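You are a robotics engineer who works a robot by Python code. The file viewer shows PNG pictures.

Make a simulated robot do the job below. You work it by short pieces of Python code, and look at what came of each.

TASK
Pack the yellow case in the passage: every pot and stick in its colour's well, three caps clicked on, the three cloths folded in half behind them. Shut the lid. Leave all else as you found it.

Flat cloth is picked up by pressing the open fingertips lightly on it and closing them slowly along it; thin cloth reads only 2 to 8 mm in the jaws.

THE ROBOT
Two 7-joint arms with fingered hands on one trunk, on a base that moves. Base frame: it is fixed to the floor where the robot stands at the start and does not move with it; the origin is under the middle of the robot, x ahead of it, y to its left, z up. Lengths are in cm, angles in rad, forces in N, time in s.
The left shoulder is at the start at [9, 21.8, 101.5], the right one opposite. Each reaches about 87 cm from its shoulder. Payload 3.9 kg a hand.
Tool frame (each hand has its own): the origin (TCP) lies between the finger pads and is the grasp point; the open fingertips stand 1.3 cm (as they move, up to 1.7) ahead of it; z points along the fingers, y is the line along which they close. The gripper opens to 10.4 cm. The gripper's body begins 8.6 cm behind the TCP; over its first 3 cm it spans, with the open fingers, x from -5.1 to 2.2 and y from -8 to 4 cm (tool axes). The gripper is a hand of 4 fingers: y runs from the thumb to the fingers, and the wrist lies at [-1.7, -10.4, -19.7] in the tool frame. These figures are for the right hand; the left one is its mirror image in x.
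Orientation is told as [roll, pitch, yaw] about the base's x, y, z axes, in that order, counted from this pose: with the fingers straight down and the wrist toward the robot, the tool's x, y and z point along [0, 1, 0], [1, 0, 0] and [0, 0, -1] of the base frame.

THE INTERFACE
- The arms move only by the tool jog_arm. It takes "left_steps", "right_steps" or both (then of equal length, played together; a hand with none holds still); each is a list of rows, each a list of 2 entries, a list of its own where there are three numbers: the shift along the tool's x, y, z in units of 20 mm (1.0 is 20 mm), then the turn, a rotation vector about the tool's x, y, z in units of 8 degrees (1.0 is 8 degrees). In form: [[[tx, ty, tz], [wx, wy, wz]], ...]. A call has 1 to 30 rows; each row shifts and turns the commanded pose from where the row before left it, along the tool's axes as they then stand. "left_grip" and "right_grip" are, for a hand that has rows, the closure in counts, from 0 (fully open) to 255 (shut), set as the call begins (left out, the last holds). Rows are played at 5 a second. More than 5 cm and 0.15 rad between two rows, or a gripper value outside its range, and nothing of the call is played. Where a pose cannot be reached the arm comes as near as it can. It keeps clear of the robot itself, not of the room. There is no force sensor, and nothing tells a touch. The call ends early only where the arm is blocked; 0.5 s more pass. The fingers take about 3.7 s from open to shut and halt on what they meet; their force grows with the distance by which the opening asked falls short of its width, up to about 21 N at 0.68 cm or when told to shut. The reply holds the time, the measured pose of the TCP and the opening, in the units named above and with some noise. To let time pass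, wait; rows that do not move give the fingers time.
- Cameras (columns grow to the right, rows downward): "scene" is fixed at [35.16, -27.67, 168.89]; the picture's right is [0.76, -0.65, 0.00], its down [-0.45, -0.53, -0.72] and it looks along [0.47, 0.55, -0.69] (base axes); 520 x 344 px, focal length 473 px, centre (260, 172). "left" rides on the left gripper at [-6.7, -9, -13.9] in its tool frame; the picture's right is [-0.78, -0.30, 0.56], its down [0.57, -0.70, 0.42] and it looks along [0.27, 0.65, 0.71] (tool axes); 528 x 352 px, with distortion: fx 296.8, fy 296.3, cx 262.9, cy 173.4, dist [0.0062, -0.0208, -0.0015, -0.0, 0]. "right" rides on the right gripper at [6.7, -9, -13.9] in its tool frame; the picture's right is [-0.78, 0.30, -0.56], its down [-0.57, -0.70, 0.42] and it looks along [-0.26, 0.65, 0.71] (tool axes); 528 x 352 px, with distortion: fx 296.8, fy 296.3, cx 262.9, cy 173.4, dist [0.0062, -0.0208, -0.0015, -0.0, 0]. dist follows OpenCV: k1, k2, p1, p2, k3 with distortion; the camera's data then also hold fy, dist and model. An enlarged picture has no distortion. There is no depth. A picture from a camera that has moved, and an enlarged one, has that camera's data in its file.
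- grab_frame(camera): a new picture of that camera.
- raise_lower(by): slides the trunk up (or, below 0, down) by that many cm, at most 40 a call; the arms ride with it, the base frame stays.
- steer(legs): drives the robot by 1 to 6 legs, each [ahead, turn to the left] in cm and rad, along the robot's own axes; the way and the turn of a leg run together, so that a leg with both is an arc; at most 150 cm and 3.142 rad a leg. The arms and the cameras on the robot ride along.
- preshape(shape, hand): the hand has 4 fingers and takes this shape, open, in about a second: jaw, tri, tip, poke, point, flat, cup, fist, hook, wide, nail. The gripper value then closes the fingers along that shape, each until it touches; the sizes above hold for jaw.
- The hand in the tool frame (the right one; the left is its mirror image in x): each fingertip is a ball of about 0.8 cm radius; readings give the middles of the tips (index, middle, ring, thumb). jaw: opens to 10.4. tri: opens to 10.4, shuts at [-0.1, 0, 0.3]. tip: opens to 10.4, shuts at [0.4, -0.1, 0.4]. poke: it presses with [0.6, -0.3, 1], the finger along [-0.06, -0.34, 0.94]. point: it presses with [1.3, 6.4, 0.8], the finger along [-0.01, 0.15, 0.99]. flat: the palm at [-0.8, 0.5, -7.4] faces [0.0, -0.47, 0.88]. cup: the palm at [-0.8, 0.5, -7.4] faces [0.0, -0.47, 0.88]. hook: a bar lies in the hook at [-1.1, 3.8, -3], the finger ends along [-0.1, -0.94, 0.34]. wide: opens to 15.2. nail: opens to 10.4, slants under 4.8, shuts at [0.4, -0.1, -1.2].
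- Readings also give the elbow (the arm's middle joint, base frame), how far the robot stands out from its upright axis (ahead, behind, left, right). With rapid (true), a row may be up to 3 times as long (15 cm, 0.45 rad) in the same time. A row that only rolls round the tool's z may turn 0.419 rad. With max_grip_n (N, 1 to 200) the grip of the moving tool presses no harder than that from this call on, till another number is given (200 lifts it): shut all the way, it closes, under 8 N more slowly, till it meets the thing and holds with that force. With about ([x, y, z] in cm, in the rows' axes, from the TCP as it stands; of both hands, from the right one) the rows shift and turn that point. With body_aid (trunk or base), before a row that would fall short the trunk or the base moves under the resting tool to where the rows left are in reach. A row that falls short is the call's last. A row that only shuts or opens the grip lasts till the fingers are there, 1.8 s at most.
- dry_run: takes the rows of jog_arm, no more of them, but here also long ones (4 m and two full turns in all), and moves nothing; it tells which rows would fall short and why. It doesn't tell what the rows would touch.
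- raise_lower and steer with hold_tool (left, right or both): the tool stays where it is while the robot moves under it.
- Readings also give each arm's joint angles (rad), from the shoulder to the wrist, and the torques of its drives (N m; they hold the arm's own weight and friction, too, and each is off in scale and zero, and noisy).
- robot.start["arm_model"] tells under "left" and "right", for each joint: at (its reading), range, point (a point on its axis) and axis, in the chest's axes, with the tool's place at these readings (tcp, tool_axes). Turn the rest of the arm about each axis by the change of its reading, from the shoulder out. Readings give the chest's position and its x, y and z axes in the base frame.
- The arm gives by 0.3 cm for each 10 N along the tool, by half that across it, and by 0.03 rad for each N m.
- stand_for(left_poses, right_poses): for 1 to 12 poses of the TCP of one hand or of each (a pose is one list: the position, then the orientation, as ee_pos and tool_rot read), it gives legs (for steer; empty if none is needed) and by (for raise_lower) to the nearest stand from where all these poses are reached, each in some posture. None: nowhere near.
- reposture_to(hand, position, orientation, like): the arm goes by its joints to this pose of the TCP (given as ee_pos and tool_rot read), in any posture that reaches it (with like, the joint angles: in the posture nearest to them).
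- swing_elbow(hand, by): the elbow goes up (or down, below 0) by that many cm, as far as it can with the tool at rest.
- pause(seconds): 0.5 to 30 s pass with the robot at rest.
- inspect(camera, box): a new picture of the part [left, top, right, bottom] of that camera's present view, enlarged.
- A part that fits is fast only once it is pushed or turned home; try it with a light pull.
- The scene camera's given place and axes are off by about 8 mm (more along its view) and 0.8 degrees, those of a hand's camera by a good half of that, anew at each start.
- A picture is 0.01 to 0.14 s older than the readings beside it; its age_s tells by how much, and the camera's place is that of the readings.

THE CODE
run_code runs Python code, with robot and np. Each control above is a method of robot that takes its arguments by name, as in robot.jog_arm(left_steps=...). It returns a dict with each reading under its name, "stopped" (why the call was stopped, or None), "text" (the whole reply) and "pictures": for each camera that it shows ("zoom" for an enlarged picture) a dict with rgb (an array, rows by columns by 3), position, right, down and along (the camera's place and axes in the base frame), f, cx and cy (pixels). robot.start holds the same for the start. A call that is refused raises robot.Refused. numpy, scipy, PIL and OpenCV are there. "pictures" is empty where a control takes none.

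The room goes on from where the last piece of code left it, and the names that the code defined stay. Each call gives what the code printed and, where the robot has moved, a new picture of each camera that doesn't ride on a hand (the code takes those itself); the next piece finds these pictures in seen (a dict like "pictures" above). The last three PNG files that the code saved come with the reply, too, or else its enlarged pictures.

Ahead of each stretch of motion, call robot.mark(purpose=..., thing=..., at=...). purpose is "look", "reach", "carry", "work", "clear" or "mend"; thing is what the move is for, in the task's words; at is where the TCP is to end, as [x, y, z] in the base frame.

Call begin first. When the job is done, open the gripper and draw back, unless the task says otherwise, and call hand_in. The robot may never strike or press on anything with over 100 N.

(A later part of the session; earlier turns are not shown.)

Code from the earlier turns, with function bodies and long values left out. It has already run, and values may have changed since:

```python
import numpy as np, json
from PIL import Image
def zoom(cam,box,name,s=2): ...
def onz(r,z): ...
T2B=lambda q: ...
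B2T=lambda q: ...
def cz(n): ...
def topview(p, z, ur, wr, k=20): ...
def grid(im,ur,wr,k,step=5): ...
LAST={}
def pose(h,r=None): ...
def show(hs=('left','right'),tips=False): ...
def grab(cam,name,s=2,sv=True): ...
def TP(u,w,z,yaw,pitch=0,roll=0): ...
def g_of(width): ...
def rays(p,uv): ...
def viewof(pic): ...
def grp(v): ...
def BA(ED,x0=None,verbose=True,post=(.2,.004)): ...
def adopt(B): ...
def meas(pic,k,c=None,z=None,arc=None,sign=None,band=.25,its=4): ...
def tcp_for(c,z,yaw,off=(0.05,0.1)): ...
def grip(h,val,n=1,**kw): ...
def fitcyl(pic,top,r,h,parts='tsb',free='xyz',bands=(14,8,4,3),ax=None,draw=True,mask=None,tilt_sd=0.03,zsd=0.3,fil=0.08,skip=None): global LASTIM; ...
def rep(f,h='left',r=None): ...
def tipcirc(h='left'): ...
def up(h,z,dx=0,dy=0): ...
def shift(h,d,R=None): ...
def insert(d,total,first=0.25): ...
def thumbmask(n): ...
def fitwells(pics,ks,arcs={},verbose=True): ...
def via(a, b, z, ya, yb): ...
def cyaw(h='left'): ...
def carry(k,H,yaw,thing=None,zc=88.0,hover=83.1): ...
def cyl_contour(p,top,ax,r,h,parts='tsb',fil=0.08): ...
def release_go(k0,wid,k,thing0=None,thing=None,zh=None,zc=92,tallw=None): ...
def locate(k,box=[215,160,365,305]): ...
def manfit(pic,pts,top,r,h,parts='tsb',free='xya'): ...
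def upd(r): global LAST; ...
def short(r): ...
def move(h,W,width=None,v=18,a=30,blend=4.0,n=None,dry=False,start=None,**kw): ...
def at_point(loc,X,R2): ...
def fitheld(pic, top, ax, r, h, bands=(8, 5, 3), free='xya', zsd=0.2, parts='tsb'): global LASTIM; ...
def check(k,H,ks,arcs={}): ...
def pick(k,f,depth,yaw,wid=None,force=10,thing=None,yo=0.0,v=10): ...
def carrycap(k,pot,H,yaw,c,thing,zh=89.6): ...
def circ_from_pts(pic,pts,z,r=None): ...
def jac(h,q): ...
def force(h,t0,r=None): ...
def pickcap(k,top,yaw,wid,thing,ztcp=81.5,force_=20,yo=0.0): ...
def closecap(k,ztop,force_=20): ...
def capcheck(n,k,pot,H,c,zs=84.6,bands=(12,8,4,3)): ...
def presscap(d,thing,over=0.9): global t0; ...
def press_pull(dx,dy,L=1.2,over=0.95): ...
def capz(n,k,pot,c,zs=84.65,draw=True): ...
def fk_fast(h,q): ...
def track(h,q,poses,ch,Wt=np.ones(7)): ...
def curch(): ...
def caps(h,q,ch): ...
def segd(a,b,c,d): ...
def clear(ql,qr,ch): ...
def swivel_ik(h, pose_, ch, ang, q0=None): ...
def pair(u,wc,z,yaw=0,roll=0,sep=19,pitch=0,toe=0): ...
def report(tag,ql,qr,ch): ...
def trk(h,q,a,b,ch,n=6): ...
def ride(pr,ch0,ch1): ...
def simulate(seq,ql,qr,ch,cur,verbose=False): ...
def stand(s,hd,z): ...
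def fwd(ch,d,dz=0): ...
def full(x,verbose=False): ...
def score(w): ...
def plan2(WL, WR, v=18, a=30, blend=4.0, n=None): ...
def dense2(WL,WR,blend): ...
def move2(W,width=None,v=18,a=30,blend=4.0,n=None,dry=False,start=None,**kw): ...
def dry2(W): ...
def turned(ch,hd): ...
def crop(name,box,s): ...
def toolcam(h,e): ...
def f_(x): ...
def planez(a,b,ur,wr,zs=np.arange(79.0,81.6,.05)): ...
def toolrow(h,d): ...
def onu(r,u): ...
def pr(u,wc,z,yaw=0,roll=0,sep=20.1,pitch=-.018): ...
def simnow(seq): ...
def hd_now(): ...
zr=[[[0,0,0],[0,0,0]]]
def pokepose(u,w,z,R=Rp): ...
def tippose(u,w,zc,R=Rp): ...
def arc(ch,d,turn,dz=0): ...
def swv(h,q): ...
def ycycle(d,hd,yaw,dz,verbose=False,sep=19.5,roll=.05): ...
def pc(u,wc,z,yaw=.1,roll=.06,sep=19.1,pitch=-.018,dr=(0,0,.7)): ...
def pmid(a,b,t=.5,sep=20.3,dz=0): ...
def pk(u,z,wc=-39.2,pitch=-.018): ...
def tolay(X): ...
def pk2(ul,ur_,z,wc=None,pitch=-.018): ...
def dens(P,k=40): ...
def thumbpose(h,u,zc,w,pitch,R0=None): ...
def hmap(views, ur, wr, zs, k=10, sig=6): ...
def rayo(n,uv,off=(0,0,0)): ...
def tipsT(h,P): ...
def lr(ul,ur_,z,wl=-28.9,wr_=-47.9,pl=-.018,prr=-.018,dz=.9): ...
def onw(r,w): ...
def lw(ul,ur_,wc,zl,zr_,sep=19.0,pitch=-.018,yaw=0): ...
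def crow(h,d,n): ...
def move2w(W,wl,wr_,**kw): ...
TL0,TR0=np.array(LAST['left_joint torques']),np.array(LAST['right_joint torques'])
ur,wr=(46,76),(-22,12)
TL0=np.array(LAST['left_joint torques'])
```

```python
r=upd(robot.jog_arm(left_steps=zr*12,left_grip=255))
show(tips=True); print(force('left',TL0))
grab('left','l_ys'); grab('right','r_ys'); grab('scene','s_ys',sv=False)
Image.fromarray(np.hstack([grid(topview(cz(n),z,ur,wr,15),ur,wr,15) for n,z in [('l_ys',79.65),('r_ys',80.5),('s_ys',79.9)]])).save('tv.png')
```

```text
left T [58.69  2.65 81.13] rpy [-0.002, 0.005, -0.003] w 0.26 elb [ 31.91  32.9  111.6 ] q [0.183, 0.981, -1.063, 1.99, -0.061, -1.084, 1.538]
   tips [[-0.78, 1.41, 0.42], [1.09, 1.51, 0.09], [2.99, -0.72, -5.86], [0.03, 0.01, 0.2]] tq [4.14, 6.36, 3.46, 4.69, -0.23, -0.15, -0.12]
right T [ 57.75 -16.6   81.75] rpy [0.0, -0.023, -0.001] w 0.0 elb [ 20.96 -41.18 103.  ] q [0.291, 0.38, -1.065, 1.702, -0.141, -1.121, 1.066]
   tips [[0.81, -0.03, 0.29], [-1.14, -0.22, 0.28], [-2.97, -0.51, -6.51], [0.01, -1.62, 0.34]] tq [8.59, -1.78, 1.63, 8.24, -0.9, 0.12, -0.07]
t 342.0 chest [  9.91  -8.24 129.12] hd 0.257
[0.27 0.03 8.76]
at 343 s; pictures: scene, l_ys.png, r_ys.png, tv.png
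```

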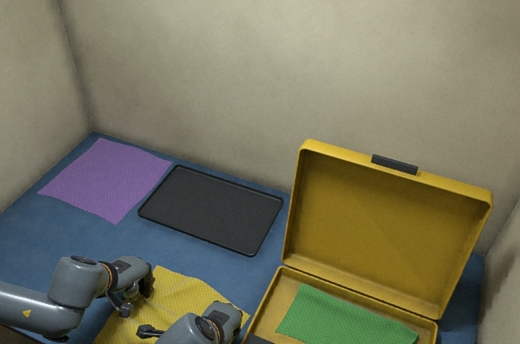

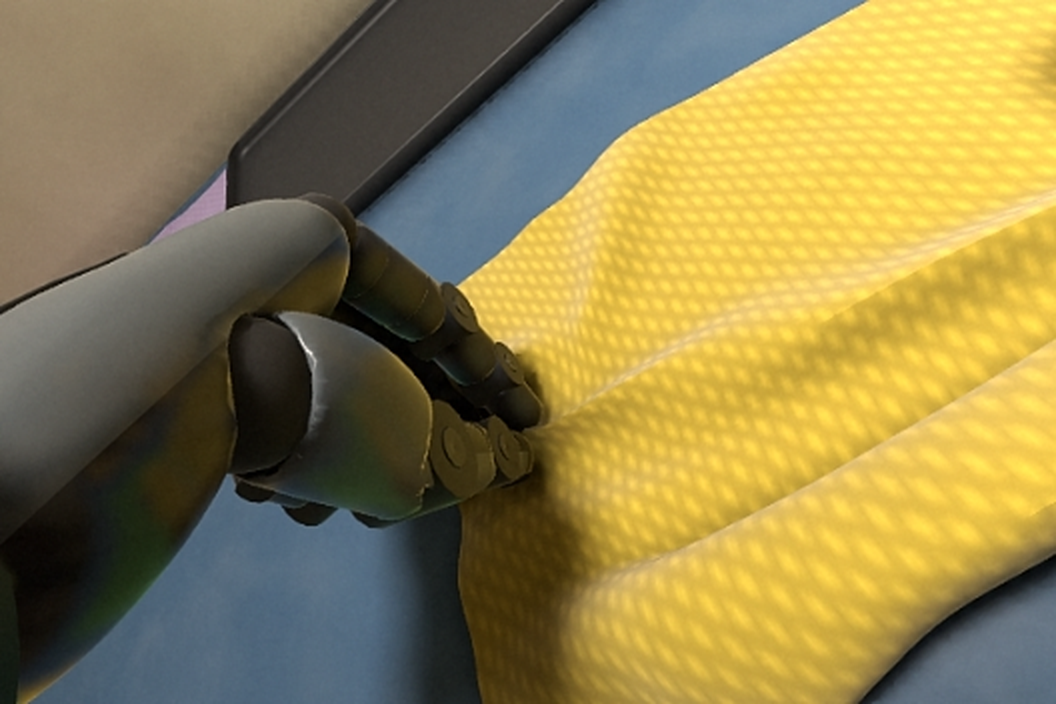

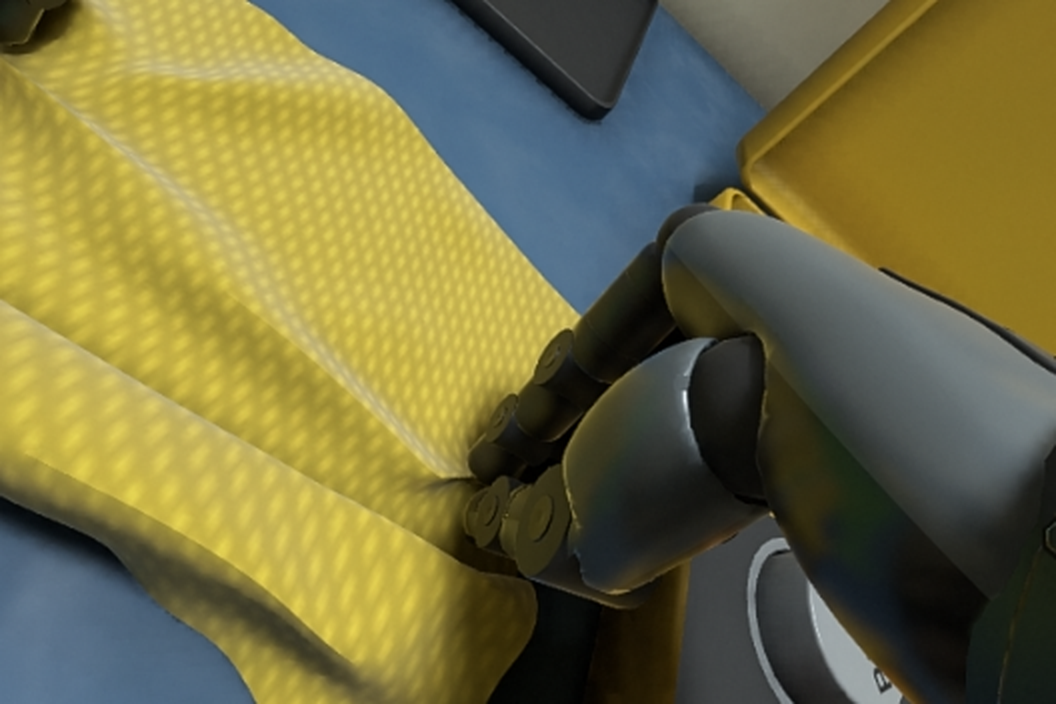

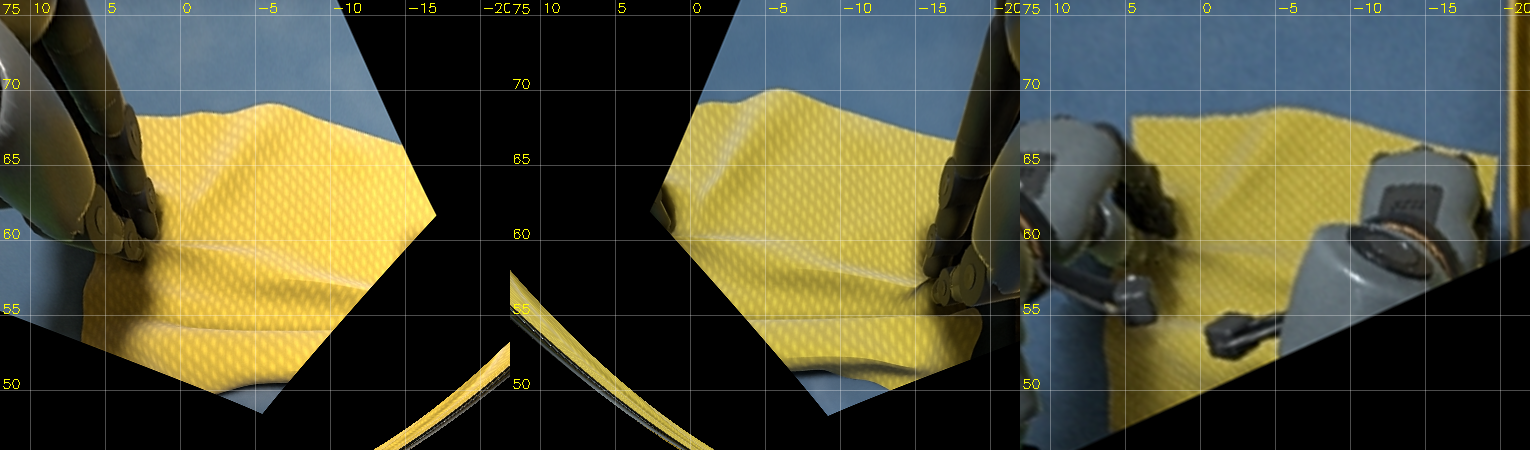

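```python
r=upd(robot.jog_arm(left_steps=zr*7,left_grip=g_of(3.8)))
r=move('left',[TP(58.4,2.8,81.9,0,0,0),TP(57.3,3.0,81.9,0,-.002,0)],v=3,a=8,blend=.5)
show(('left',),tips=True)
TL0=np.array(LAST['left_joint torques'])
grab('left','l_yt'); grab('scene','s_yt',sv=False)
Image.fromarray(np.hstack([grid(topview(cz(n),z,ur,wr,15),ur,wr,15) for n,z in [('l_yt',79.65),('s_yt',79.9)]])).save('tv.png')
```

```text
left T [57.1   3.07 81.67] rpy [0.003, 0.01, 0.005] w 3.56 elb [ 31.06  33.67 111.91] q [0.147, 1.007, -1.059, 2.046, -0.082, -1.114, 1.552]
   tips [[-0.9, 2.51, 0.34], [1.09, 2.75, 0.4], [3.0, -0.73, -5.37], [0.0, -2.7, 0.29]] tq [5.79, 6.98, 6.36, 7.38, -1.44, 0.06, 0.01]
t 347.0 chest [  9.97  -8.23 129.12] hd 0.257
at 347 s; pictures: scene, l_yt.png, tv.png
```

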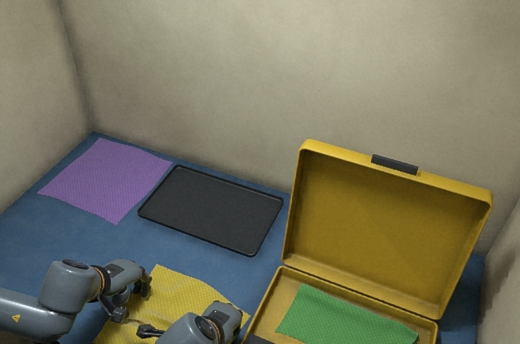

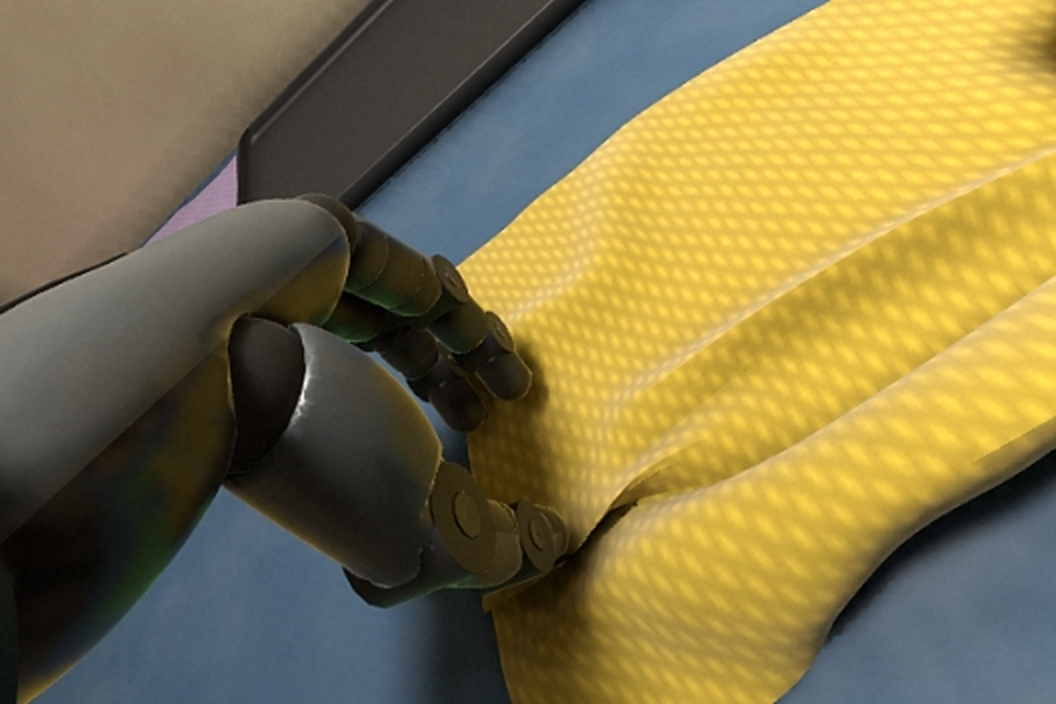

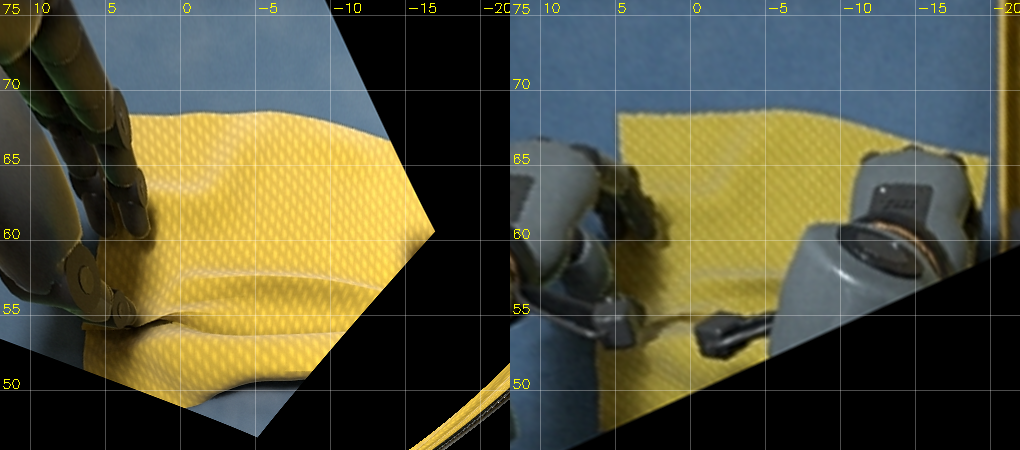

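```python
r=move('left',[TP(56.7,3.1,81.7,0,.012,0)],width=3.1,v=2,a=8,n=3)
TL0=np.array(LAST['left_joint torques']); print(LAST['left_fingertips'],LAST['left_width'])
r=move('left',[TP(56.7,3.1,80.75,0,.012,0)],v=2,a=8)
show(('left',),tips=True); print(force('left',TL0))
r=upd(robot.jog_arm(left_steps=zr*11,left_grip=255))
show(('left',),tips=True); print(force('left',TL0))
grab('left','l_yu'); grab('right','r_yu'); grab('scene','s_yu',sv=False)
Image.fromarray(np.hstack([grid(topview(cz(n),z,ur,wr,15),ur,wr,15) for n,z in [('l_yu',79.65),('r_yu',80.5),('s_yu',79.9)]])).save('tv.png')
```

```text
[[-0.94, 2.42, 0.38], [1.05, 2.27, 0.42], [3.0, -0.73, -5.37], [-0.07, -2.34, 0.29]] 3.08
left T [56.7   3.04 81.1 ] rpy [0.0, 0.014, -0.003] w 3.18 elb [ 30.79  33.58 111.79] q [0.136, 1.002, -1.063, 2.035, -0.091, -1.096, 1.55]
   tips [[-0.94, 2.42, 0.38], [1.05, 2.27, 0.42], [3.07, -0.66, -5.31], [-0.07, -2.34, 0.29]] tq [5.06, 5.31, 4.14, 5.67, -0.53, 0.3, -0.04]
t 349.1 chest [  9.92  -8.22 129.13] hd 0.257
[-1.23  1.62  6.6 ]
left T [56.63  3.04 80.88] rpy [-0.002, 0.016, -0.003] w 0.0 elb [ 30.68  33.62 111.71] q [0.136, 1.0, -1.065, 2.03, -0.093, -1.091, 1.552]
   tips [[-0.6, -0.13, 0.33], [1.06, -0.54, 0.07], [3.01, -0.61, -6.33], [0.05, -0.84, 0.1]] tq [5.83, 6.72, 5.85, 6.64, -1.15, -0.09, -0.05]
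t 352.0 chest [  9.95  -8.23 129.12] hd 0.256
[ 0.24 -1.05  0.15]
at 352 s; pictures: scene, l_yu.png, r_yu.png, tv.png
```

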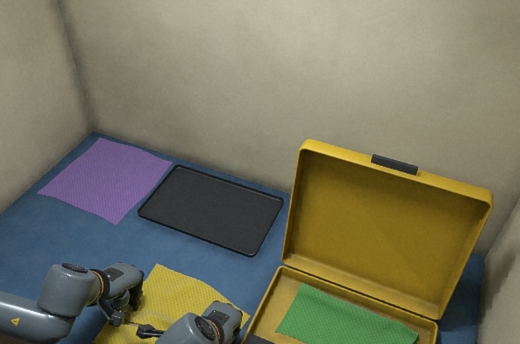

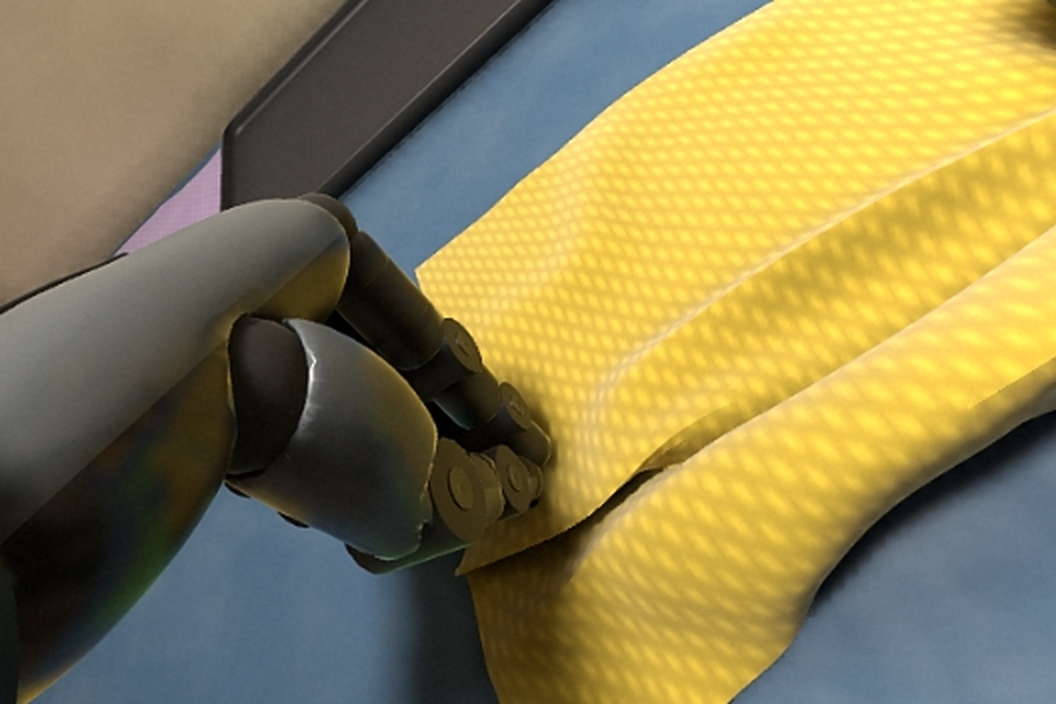

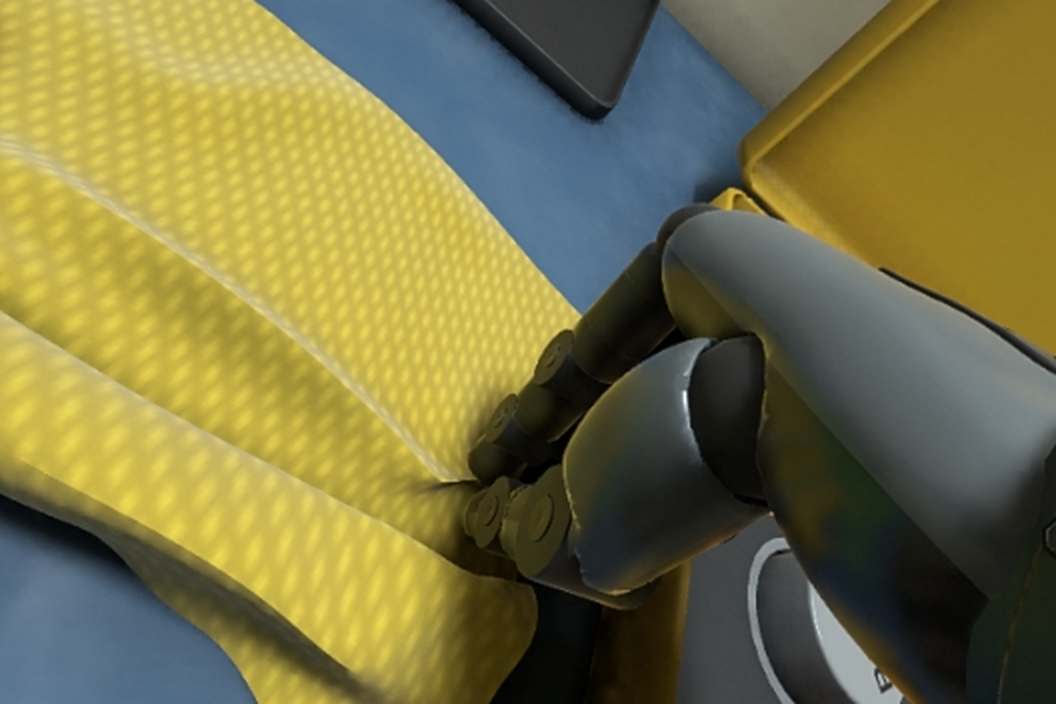

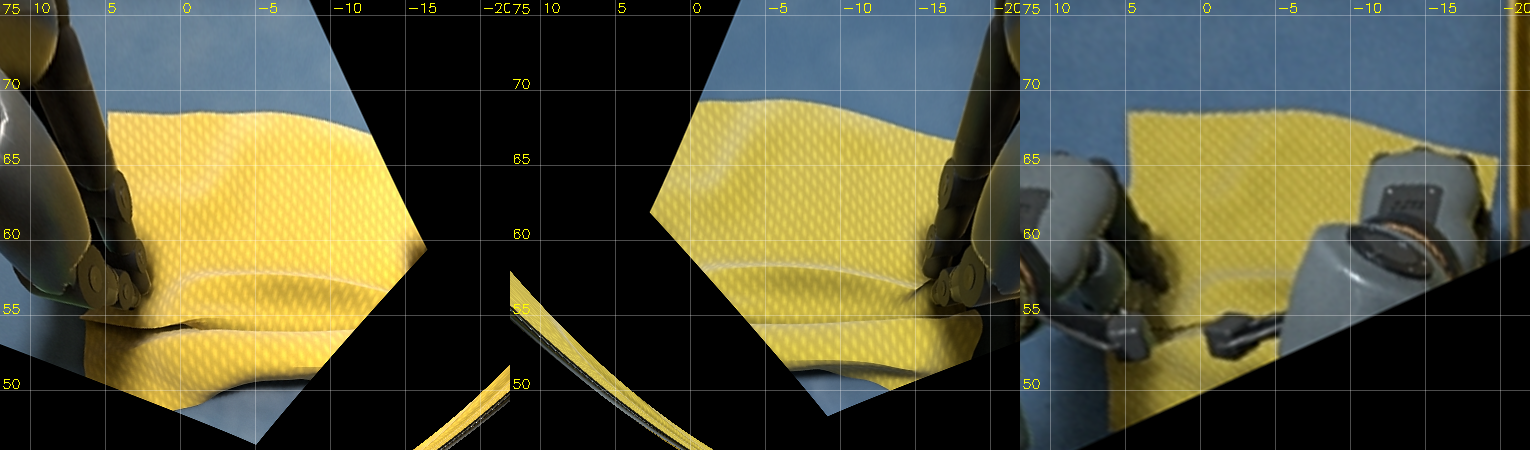

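```python
r=move('left',[TP(56.6,2.9,82.2,0,.03,0)],v=5,a=15)
r=move('left',[TP(56.5,2.3,82.0,0,.04,0)],width=2.8,v=2,a=8,n=5)
TL0=np.array(LAST['left_joint torques']); print(LAST['left_fingertips'],LAST['left_width'])
r=move('left',[TP(56.5,2.3,80.55,0,.04,0)],v=2,a=8)
show(('left',),tips=True); print(force('left',TL0))
grab('left','l_yv')
```

```text
[[-0.95, 2.19, 0.4], [1.11, 2.1, 0.37], [2.94, -0.65, -5.4], [0.15, -2.33, 0.32]] 2.72
left T [56.59  2.26 81.08] rpy [0.003, 0.037, -0.001] w 2.88 elb [ 31.45  33.11 111.59] q [0.168, 0.984, -1.08, 2.032, -0.054, -1.122, 1.539]
   tips [[-0.93, 2.1, 0.41], [1.11, 2.1, 0.37], [2.94, -0.65, -5.4], [-0.09, -2.32, 0.26]] tq [3.25, 5.51, 3.01, 4.98, -0.06, 0.37, -0.06]
t 356.0 chest [  9.88  -8.23 129.16] hd 0.257
[0.61 1.76 9.8 ]
at 356 s; pictures: scene, l_yv.png
```

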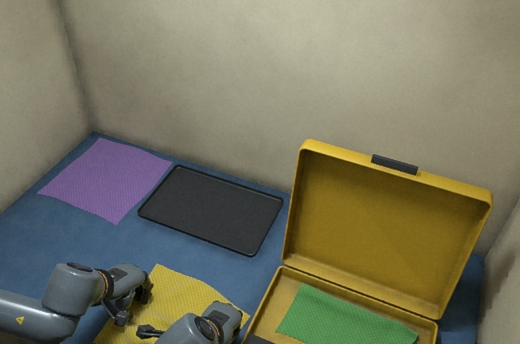

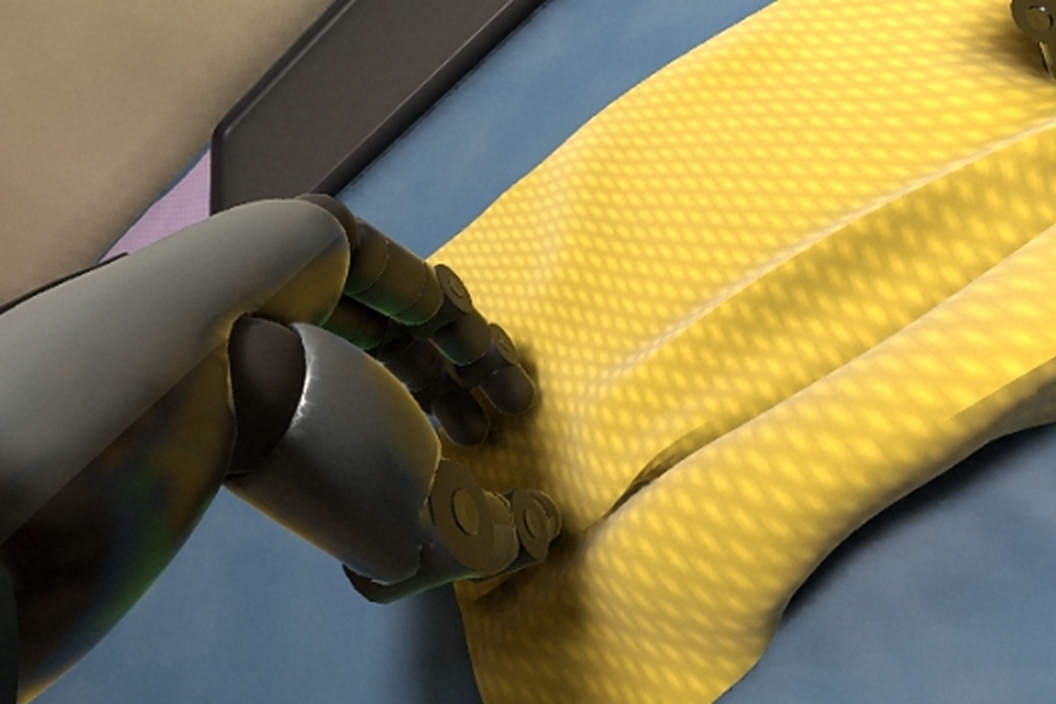

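```python
r=upd(robot.jog_arm(left_steps=zr*10,left_grip=255))
show(('left',),tips=True); print(force('left',TL0))
grab('left','l_yw'); grab('right','r_yw'); grab('scene','s_yw',sv=False)
Image.fromarray(np.hstack([grid(topview(cz(n),z,ur,wr,15),ur,wr,15) for n,z in [('l_yw',79.65),('r_yw',80.5),('s_yw',79.9)]])).save('tv.png')
```

```text
left T [56.65  2.25 81.01] rpy [0.003, 0.033, -0.001] w 0.0 elb [ 31.4   33.03 111.48] q [0.166, 0.983, -1.08, 2.028, -0.063, -1.121, 1.543]
   tips [[-0.86, 1.76, 0.27], [1.09, 0.41, 0.32], [2.94, -0.65, -5.4], [-0.19, 0.2, 0.07]] tq [3.39, 6.26, 3.04, 5.82, -0.23, 0.17, -0.12]
t 358.7 chest [  9.9   -8.22 129.15] hd 0.257
[2.93 0.22 5.92]
at 359 s; pictures: scene, l_yw.png, r_yw.png, tv.png
```

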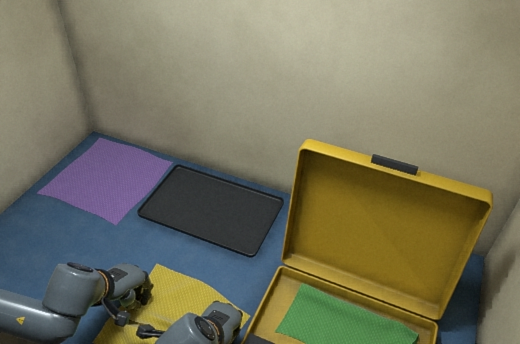

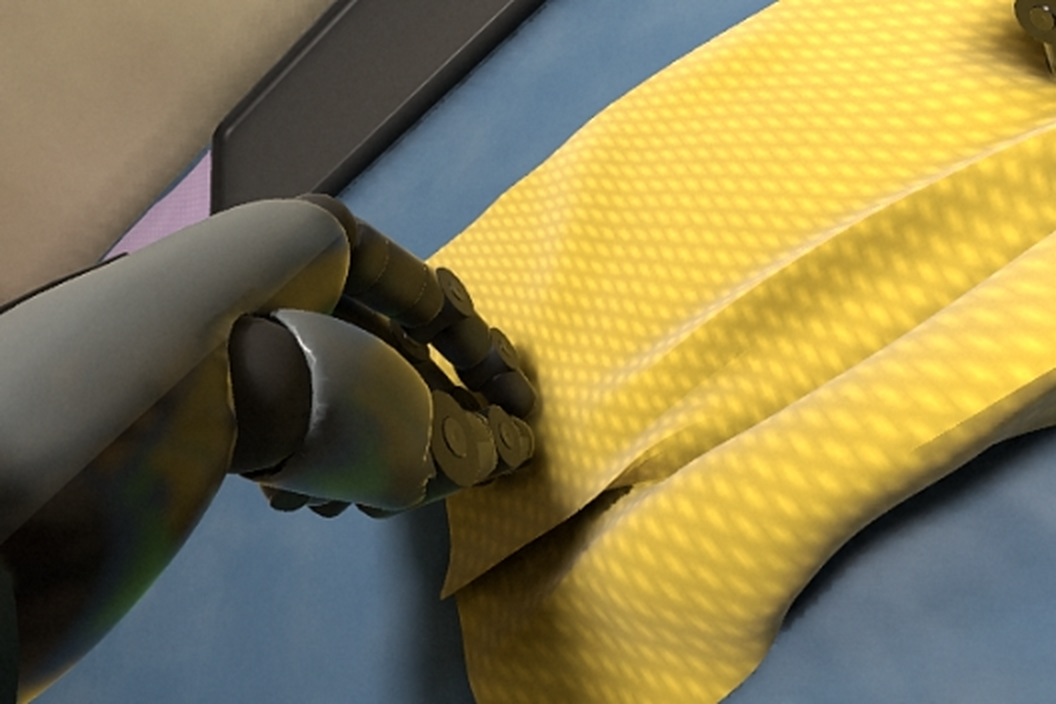

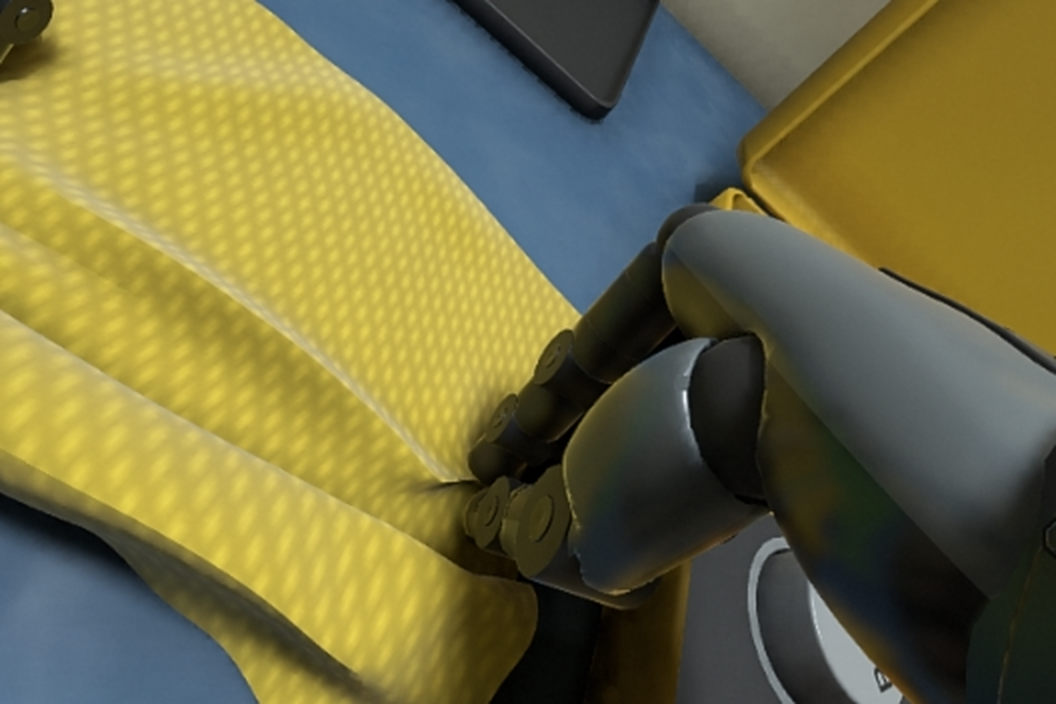

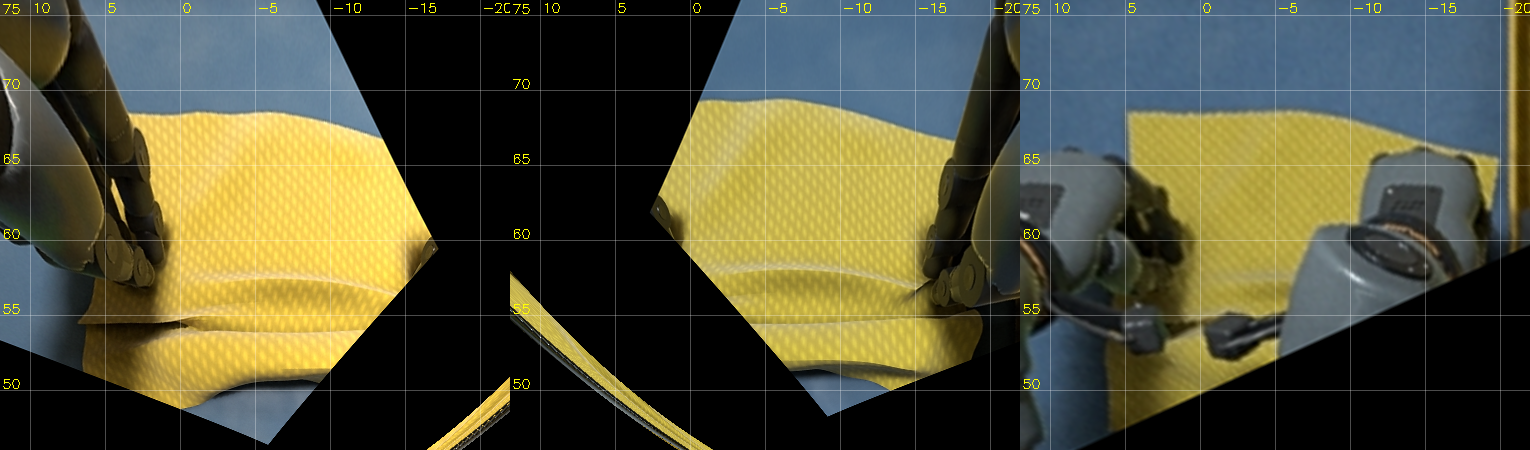

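```python
r=move('left',[TP(56.6,2.4,83.3,0,.02,0)],v=5,a=15)
r=move('left',[TP(56.3,3.0,83.2,0,-.015,0)],width=4.7,v=2,a=8,n=8)
TL0=np.array(LAST['left_joint torques']); print(LAST['left_fingertips'],LAST['left_width'],B2T(pose('left')[0]))
r=move('left',[TP(56.3,3.0,80.75,0,-.015,0)],v=3,a=8)
show(('left',),tips=True); print(force('left',TL0))
grab('left','l_yx')
r=upd(robot.jog_arm(left_steps=crow('left',[-1.7,0,0.0],6),left_grip=g_of(7.8)))
show(('left',),tips=True); print(force('left',TL0))
grab('left','l_yy'); grab('scene','s_yy',sv=False)
ur,wr=(43,73),(-22,12)
Image.fromarray(np.hstack([grid(topview(cz(n),z,ur,wr,15),ur,wr,15) for n,z in [('l_yy',79.65),('s_yy',79.9)]])).save('tv.png')
```

```text
[[-0.99, 3.1, 0.43], [1.15, 3.14, 0.41], [3.09, -0.64, -5.4], [-0.04, -3.18, 0.28]] 4.58 [56.29  3.03 83.22]
left T [56.33  2.98 81.03] rpy [-0.004, -0.012, -0.003] w 4.64 elb [ 30.54  33.78 111.82] q [0.127, 1.007, -1.08, 2.037, -0.147, -1.091, 1.59]
   tips [[-0.99, 3.1, 0.43], [1.15, 3.14, 0.41], [3.09, -0.64, -5.4], [0.04, -3.27, 0.27]] tq [4.44, 6.5, 4.16, 5.68, -0.53, 0.05, -0.11]
t 363.8 chest [  9.94  -8.22 129.1 ] hd 0.257
[-1.44  1.19  7.37]
left T [54.44  2.86 81.  ] rpy [-0.004, -0.004, -0.003] w 6.6 elb [ 29.6   34.14 111.79] q [0.093, 1.014, -1.089, 2.073, -0.175, -1.108, 1.6]
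   tips [[-0.93, 3.74, 0.39], [1.12, 3.75, 0.33], [3.08, -0.67, -5.98], [0.14, -4.28, 0.27]] tq [5.25, 6.51, 5.19, 4.72, -1.31, 0.02, 0.03]
t 365.5 chest [  9.87  -8.25 129.13] hd 0.257
[-4.72  1.33  7.73]
at 365 s; pictures: scene, l_yx.png, l_yy.png, tv.png
```

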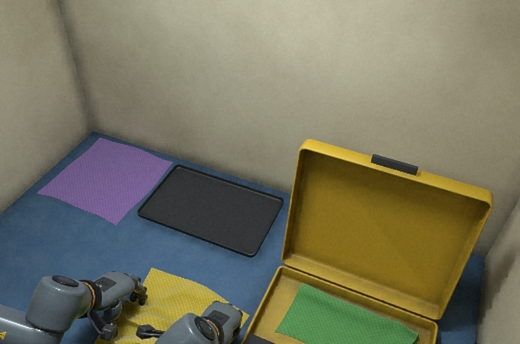

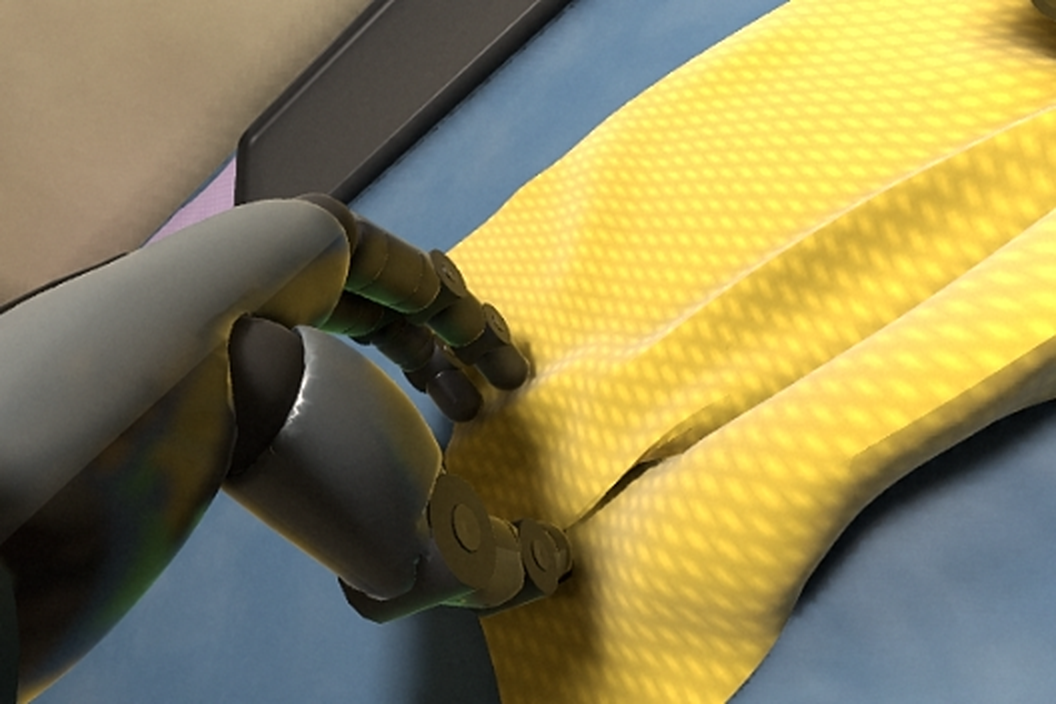

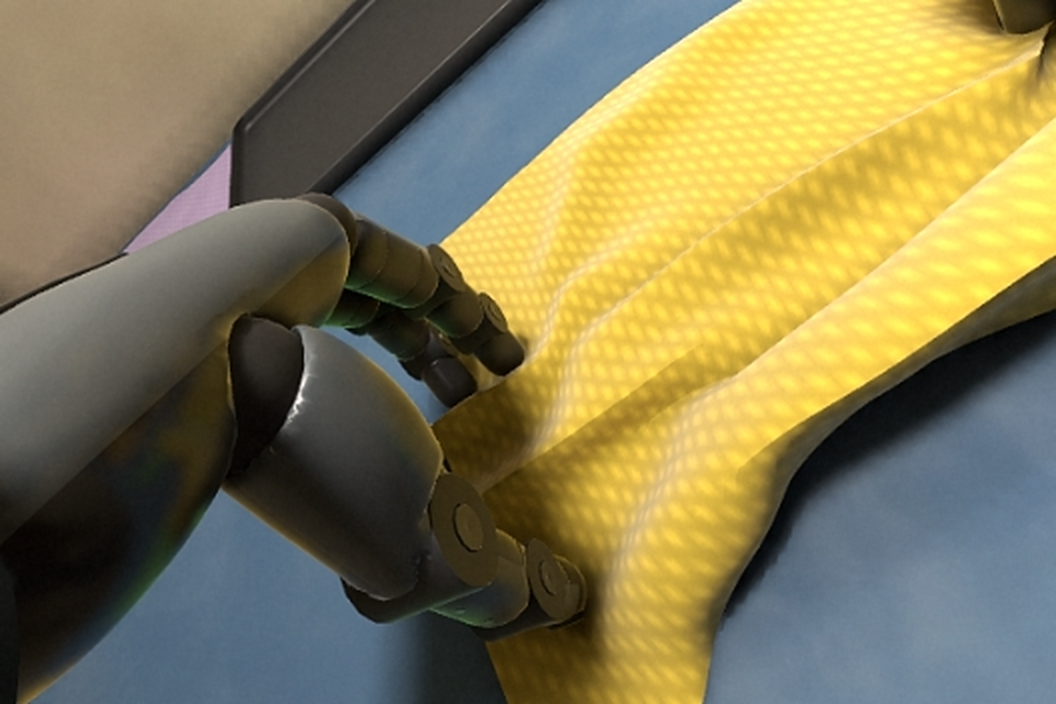

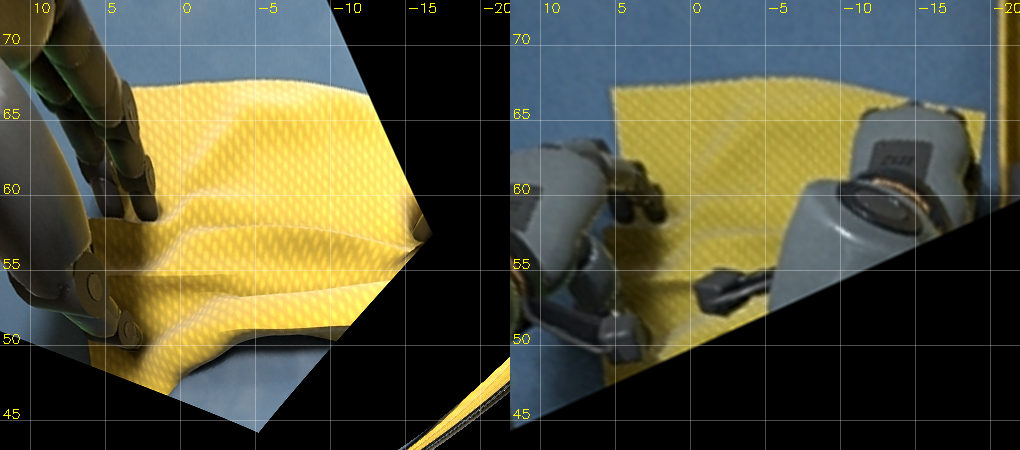

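```python
r=move('left',[shift('left',[0,0,2.2])],v=5,a=15)
r=move('left',[TP(55.2,3.0,82.8,0,-.005,0)],width=4.7,v=2,a=8,n=6)
TL0=np.array(LAST['left_joint torques']); print(LAST['left_fingertips'],LAST['left_width'],B2T(pose('left')[0]))
grab('left','l_yz'); grab('scene','s_yz',sv=False); zoom('scene',[85,255,205,344],'s_z',2)
Image.fromarray(np.hstack([grid(topview(cz(n),z,ur,wr,15),ur,wr,15) for n,z in [('l_yz',79.65),('s_yz',79.9)]])).save('tv.png')
```

```text
[[-1.0, 3.11, 0.38], [1.07, 3.13, 0.43], [3.03, -0.69, -5.38], [-0.03, -3.18, 0.16]] 4.64 [55.15  3.06 82.79]
at 369 s; pictures: scene, l_yz.png, s_z.png, tv.png
```

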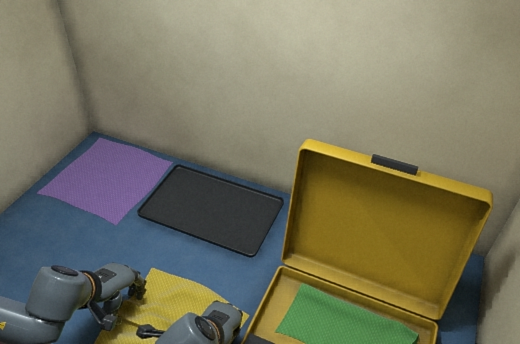

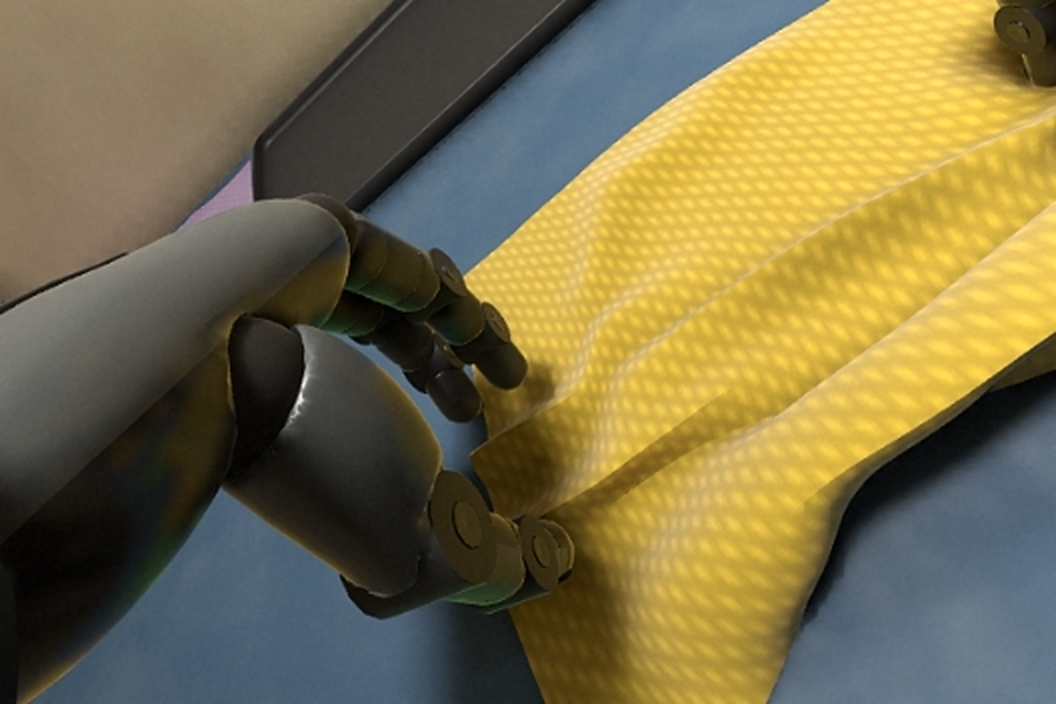

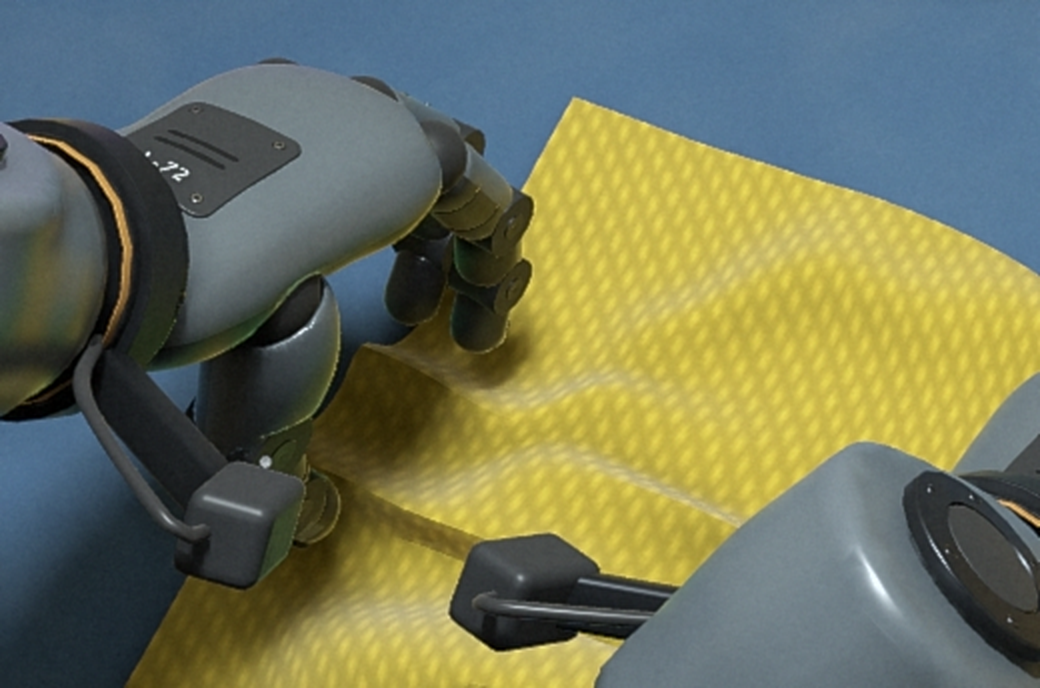

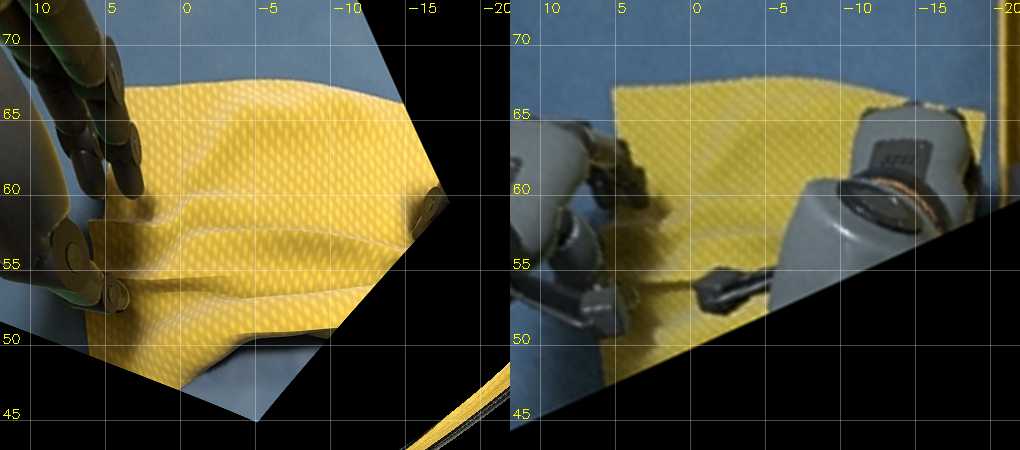

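```python
show()
robot.mark(purpose='mend',thing='yellow cloth',at=[float(x) for x in T2B([55.3,2.9,81.0])])
r=move('left',[TP(55.3,2.9,80.75,0,-.005,0)],v=2.5,a=8)
show(('left',),tips=True); print(force('left',TL0))
r=upd(robot.jog_arm(left_steps=zr*13,left_grip=255))
show(('left',),tips=True); print(force('left',TL0))
grab('left','l_z1'); grab('scene','s_z1',sv=False); zoom('scene',[85,255,205,344],'s_z',2)
ur,wr=(43,73),(-22,12)
Image.fromarray(np.hstack([grid(topview(cz(n),z,ur,wr,15),ur,wr,15) for n,z in [('l_z1',79.65),('s_z1',79.9)]])).save('tv.png')
```

```text
left T [55.15  3.06 82.79] rpy [0.002, -0.002, -0.001] w 4.64 elb [ 29.99  34.51 112.53] q [0.101, 1.038, -1.059, 2.121, -0.129, -1.14, 1.569]
right T [ 57.74 -16.59  81.72] rpy [0.0, -0.021, 0.0] w 0.0 elb [ 20.96 -41.18 103.  ] q [0.291, 0.382, -1.065, 1.703, -0.141, -1.122, 1.065]
t 369.1 chest [  9.97  -8.21 129.12] hd 0.256
left T [55.3   2.86 81.01] rpy [0.002, -0.002, -0.003] w 4.68 elb [ 30.14  33.87 111.8 ] q [0.113, 1.007, -1.087, 2.056, -0.152, -1.108, 1.588]
   tips [[-1.0, 3.11, 0.38], [1.07, 3.13, 0.43], [3.03, -0.69, -5.38], [0.01, -3.34, 0.35]] tq [4.75, 5.98, 4.25, 5.01, -0.68, 0.12, -0.08]
t 370.6 chest [  9.92  -8.22 129.16] hd 0.257
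[-1.8   1.    7.42]
left T [55.47  2.74 81.19] rpy [0.0, -0.014, -0.007] w 0.3 elb [ 30.14  33.87 111.8 ] q [0.112, 1.007, -1.086, 2.056, -0.166, -1.105, 1.592]
   tips [[-0.71, 0.52, 0.3], [1.13, 0.21, 0.37], [3.04, -0.48, -6.4], [-0.18, -1.05, 0.08]] tq [2.45, 6.52, 1.96, 4.97, 0.32, -0.01, -0.07]
t 373.7 chest [  9.91  -8.24 129.13] hd 0.256
[ 2.46 -0.01  9.08]
at 374 s; pictures: scene, l_z1.png, s_z.png, tv.png
```

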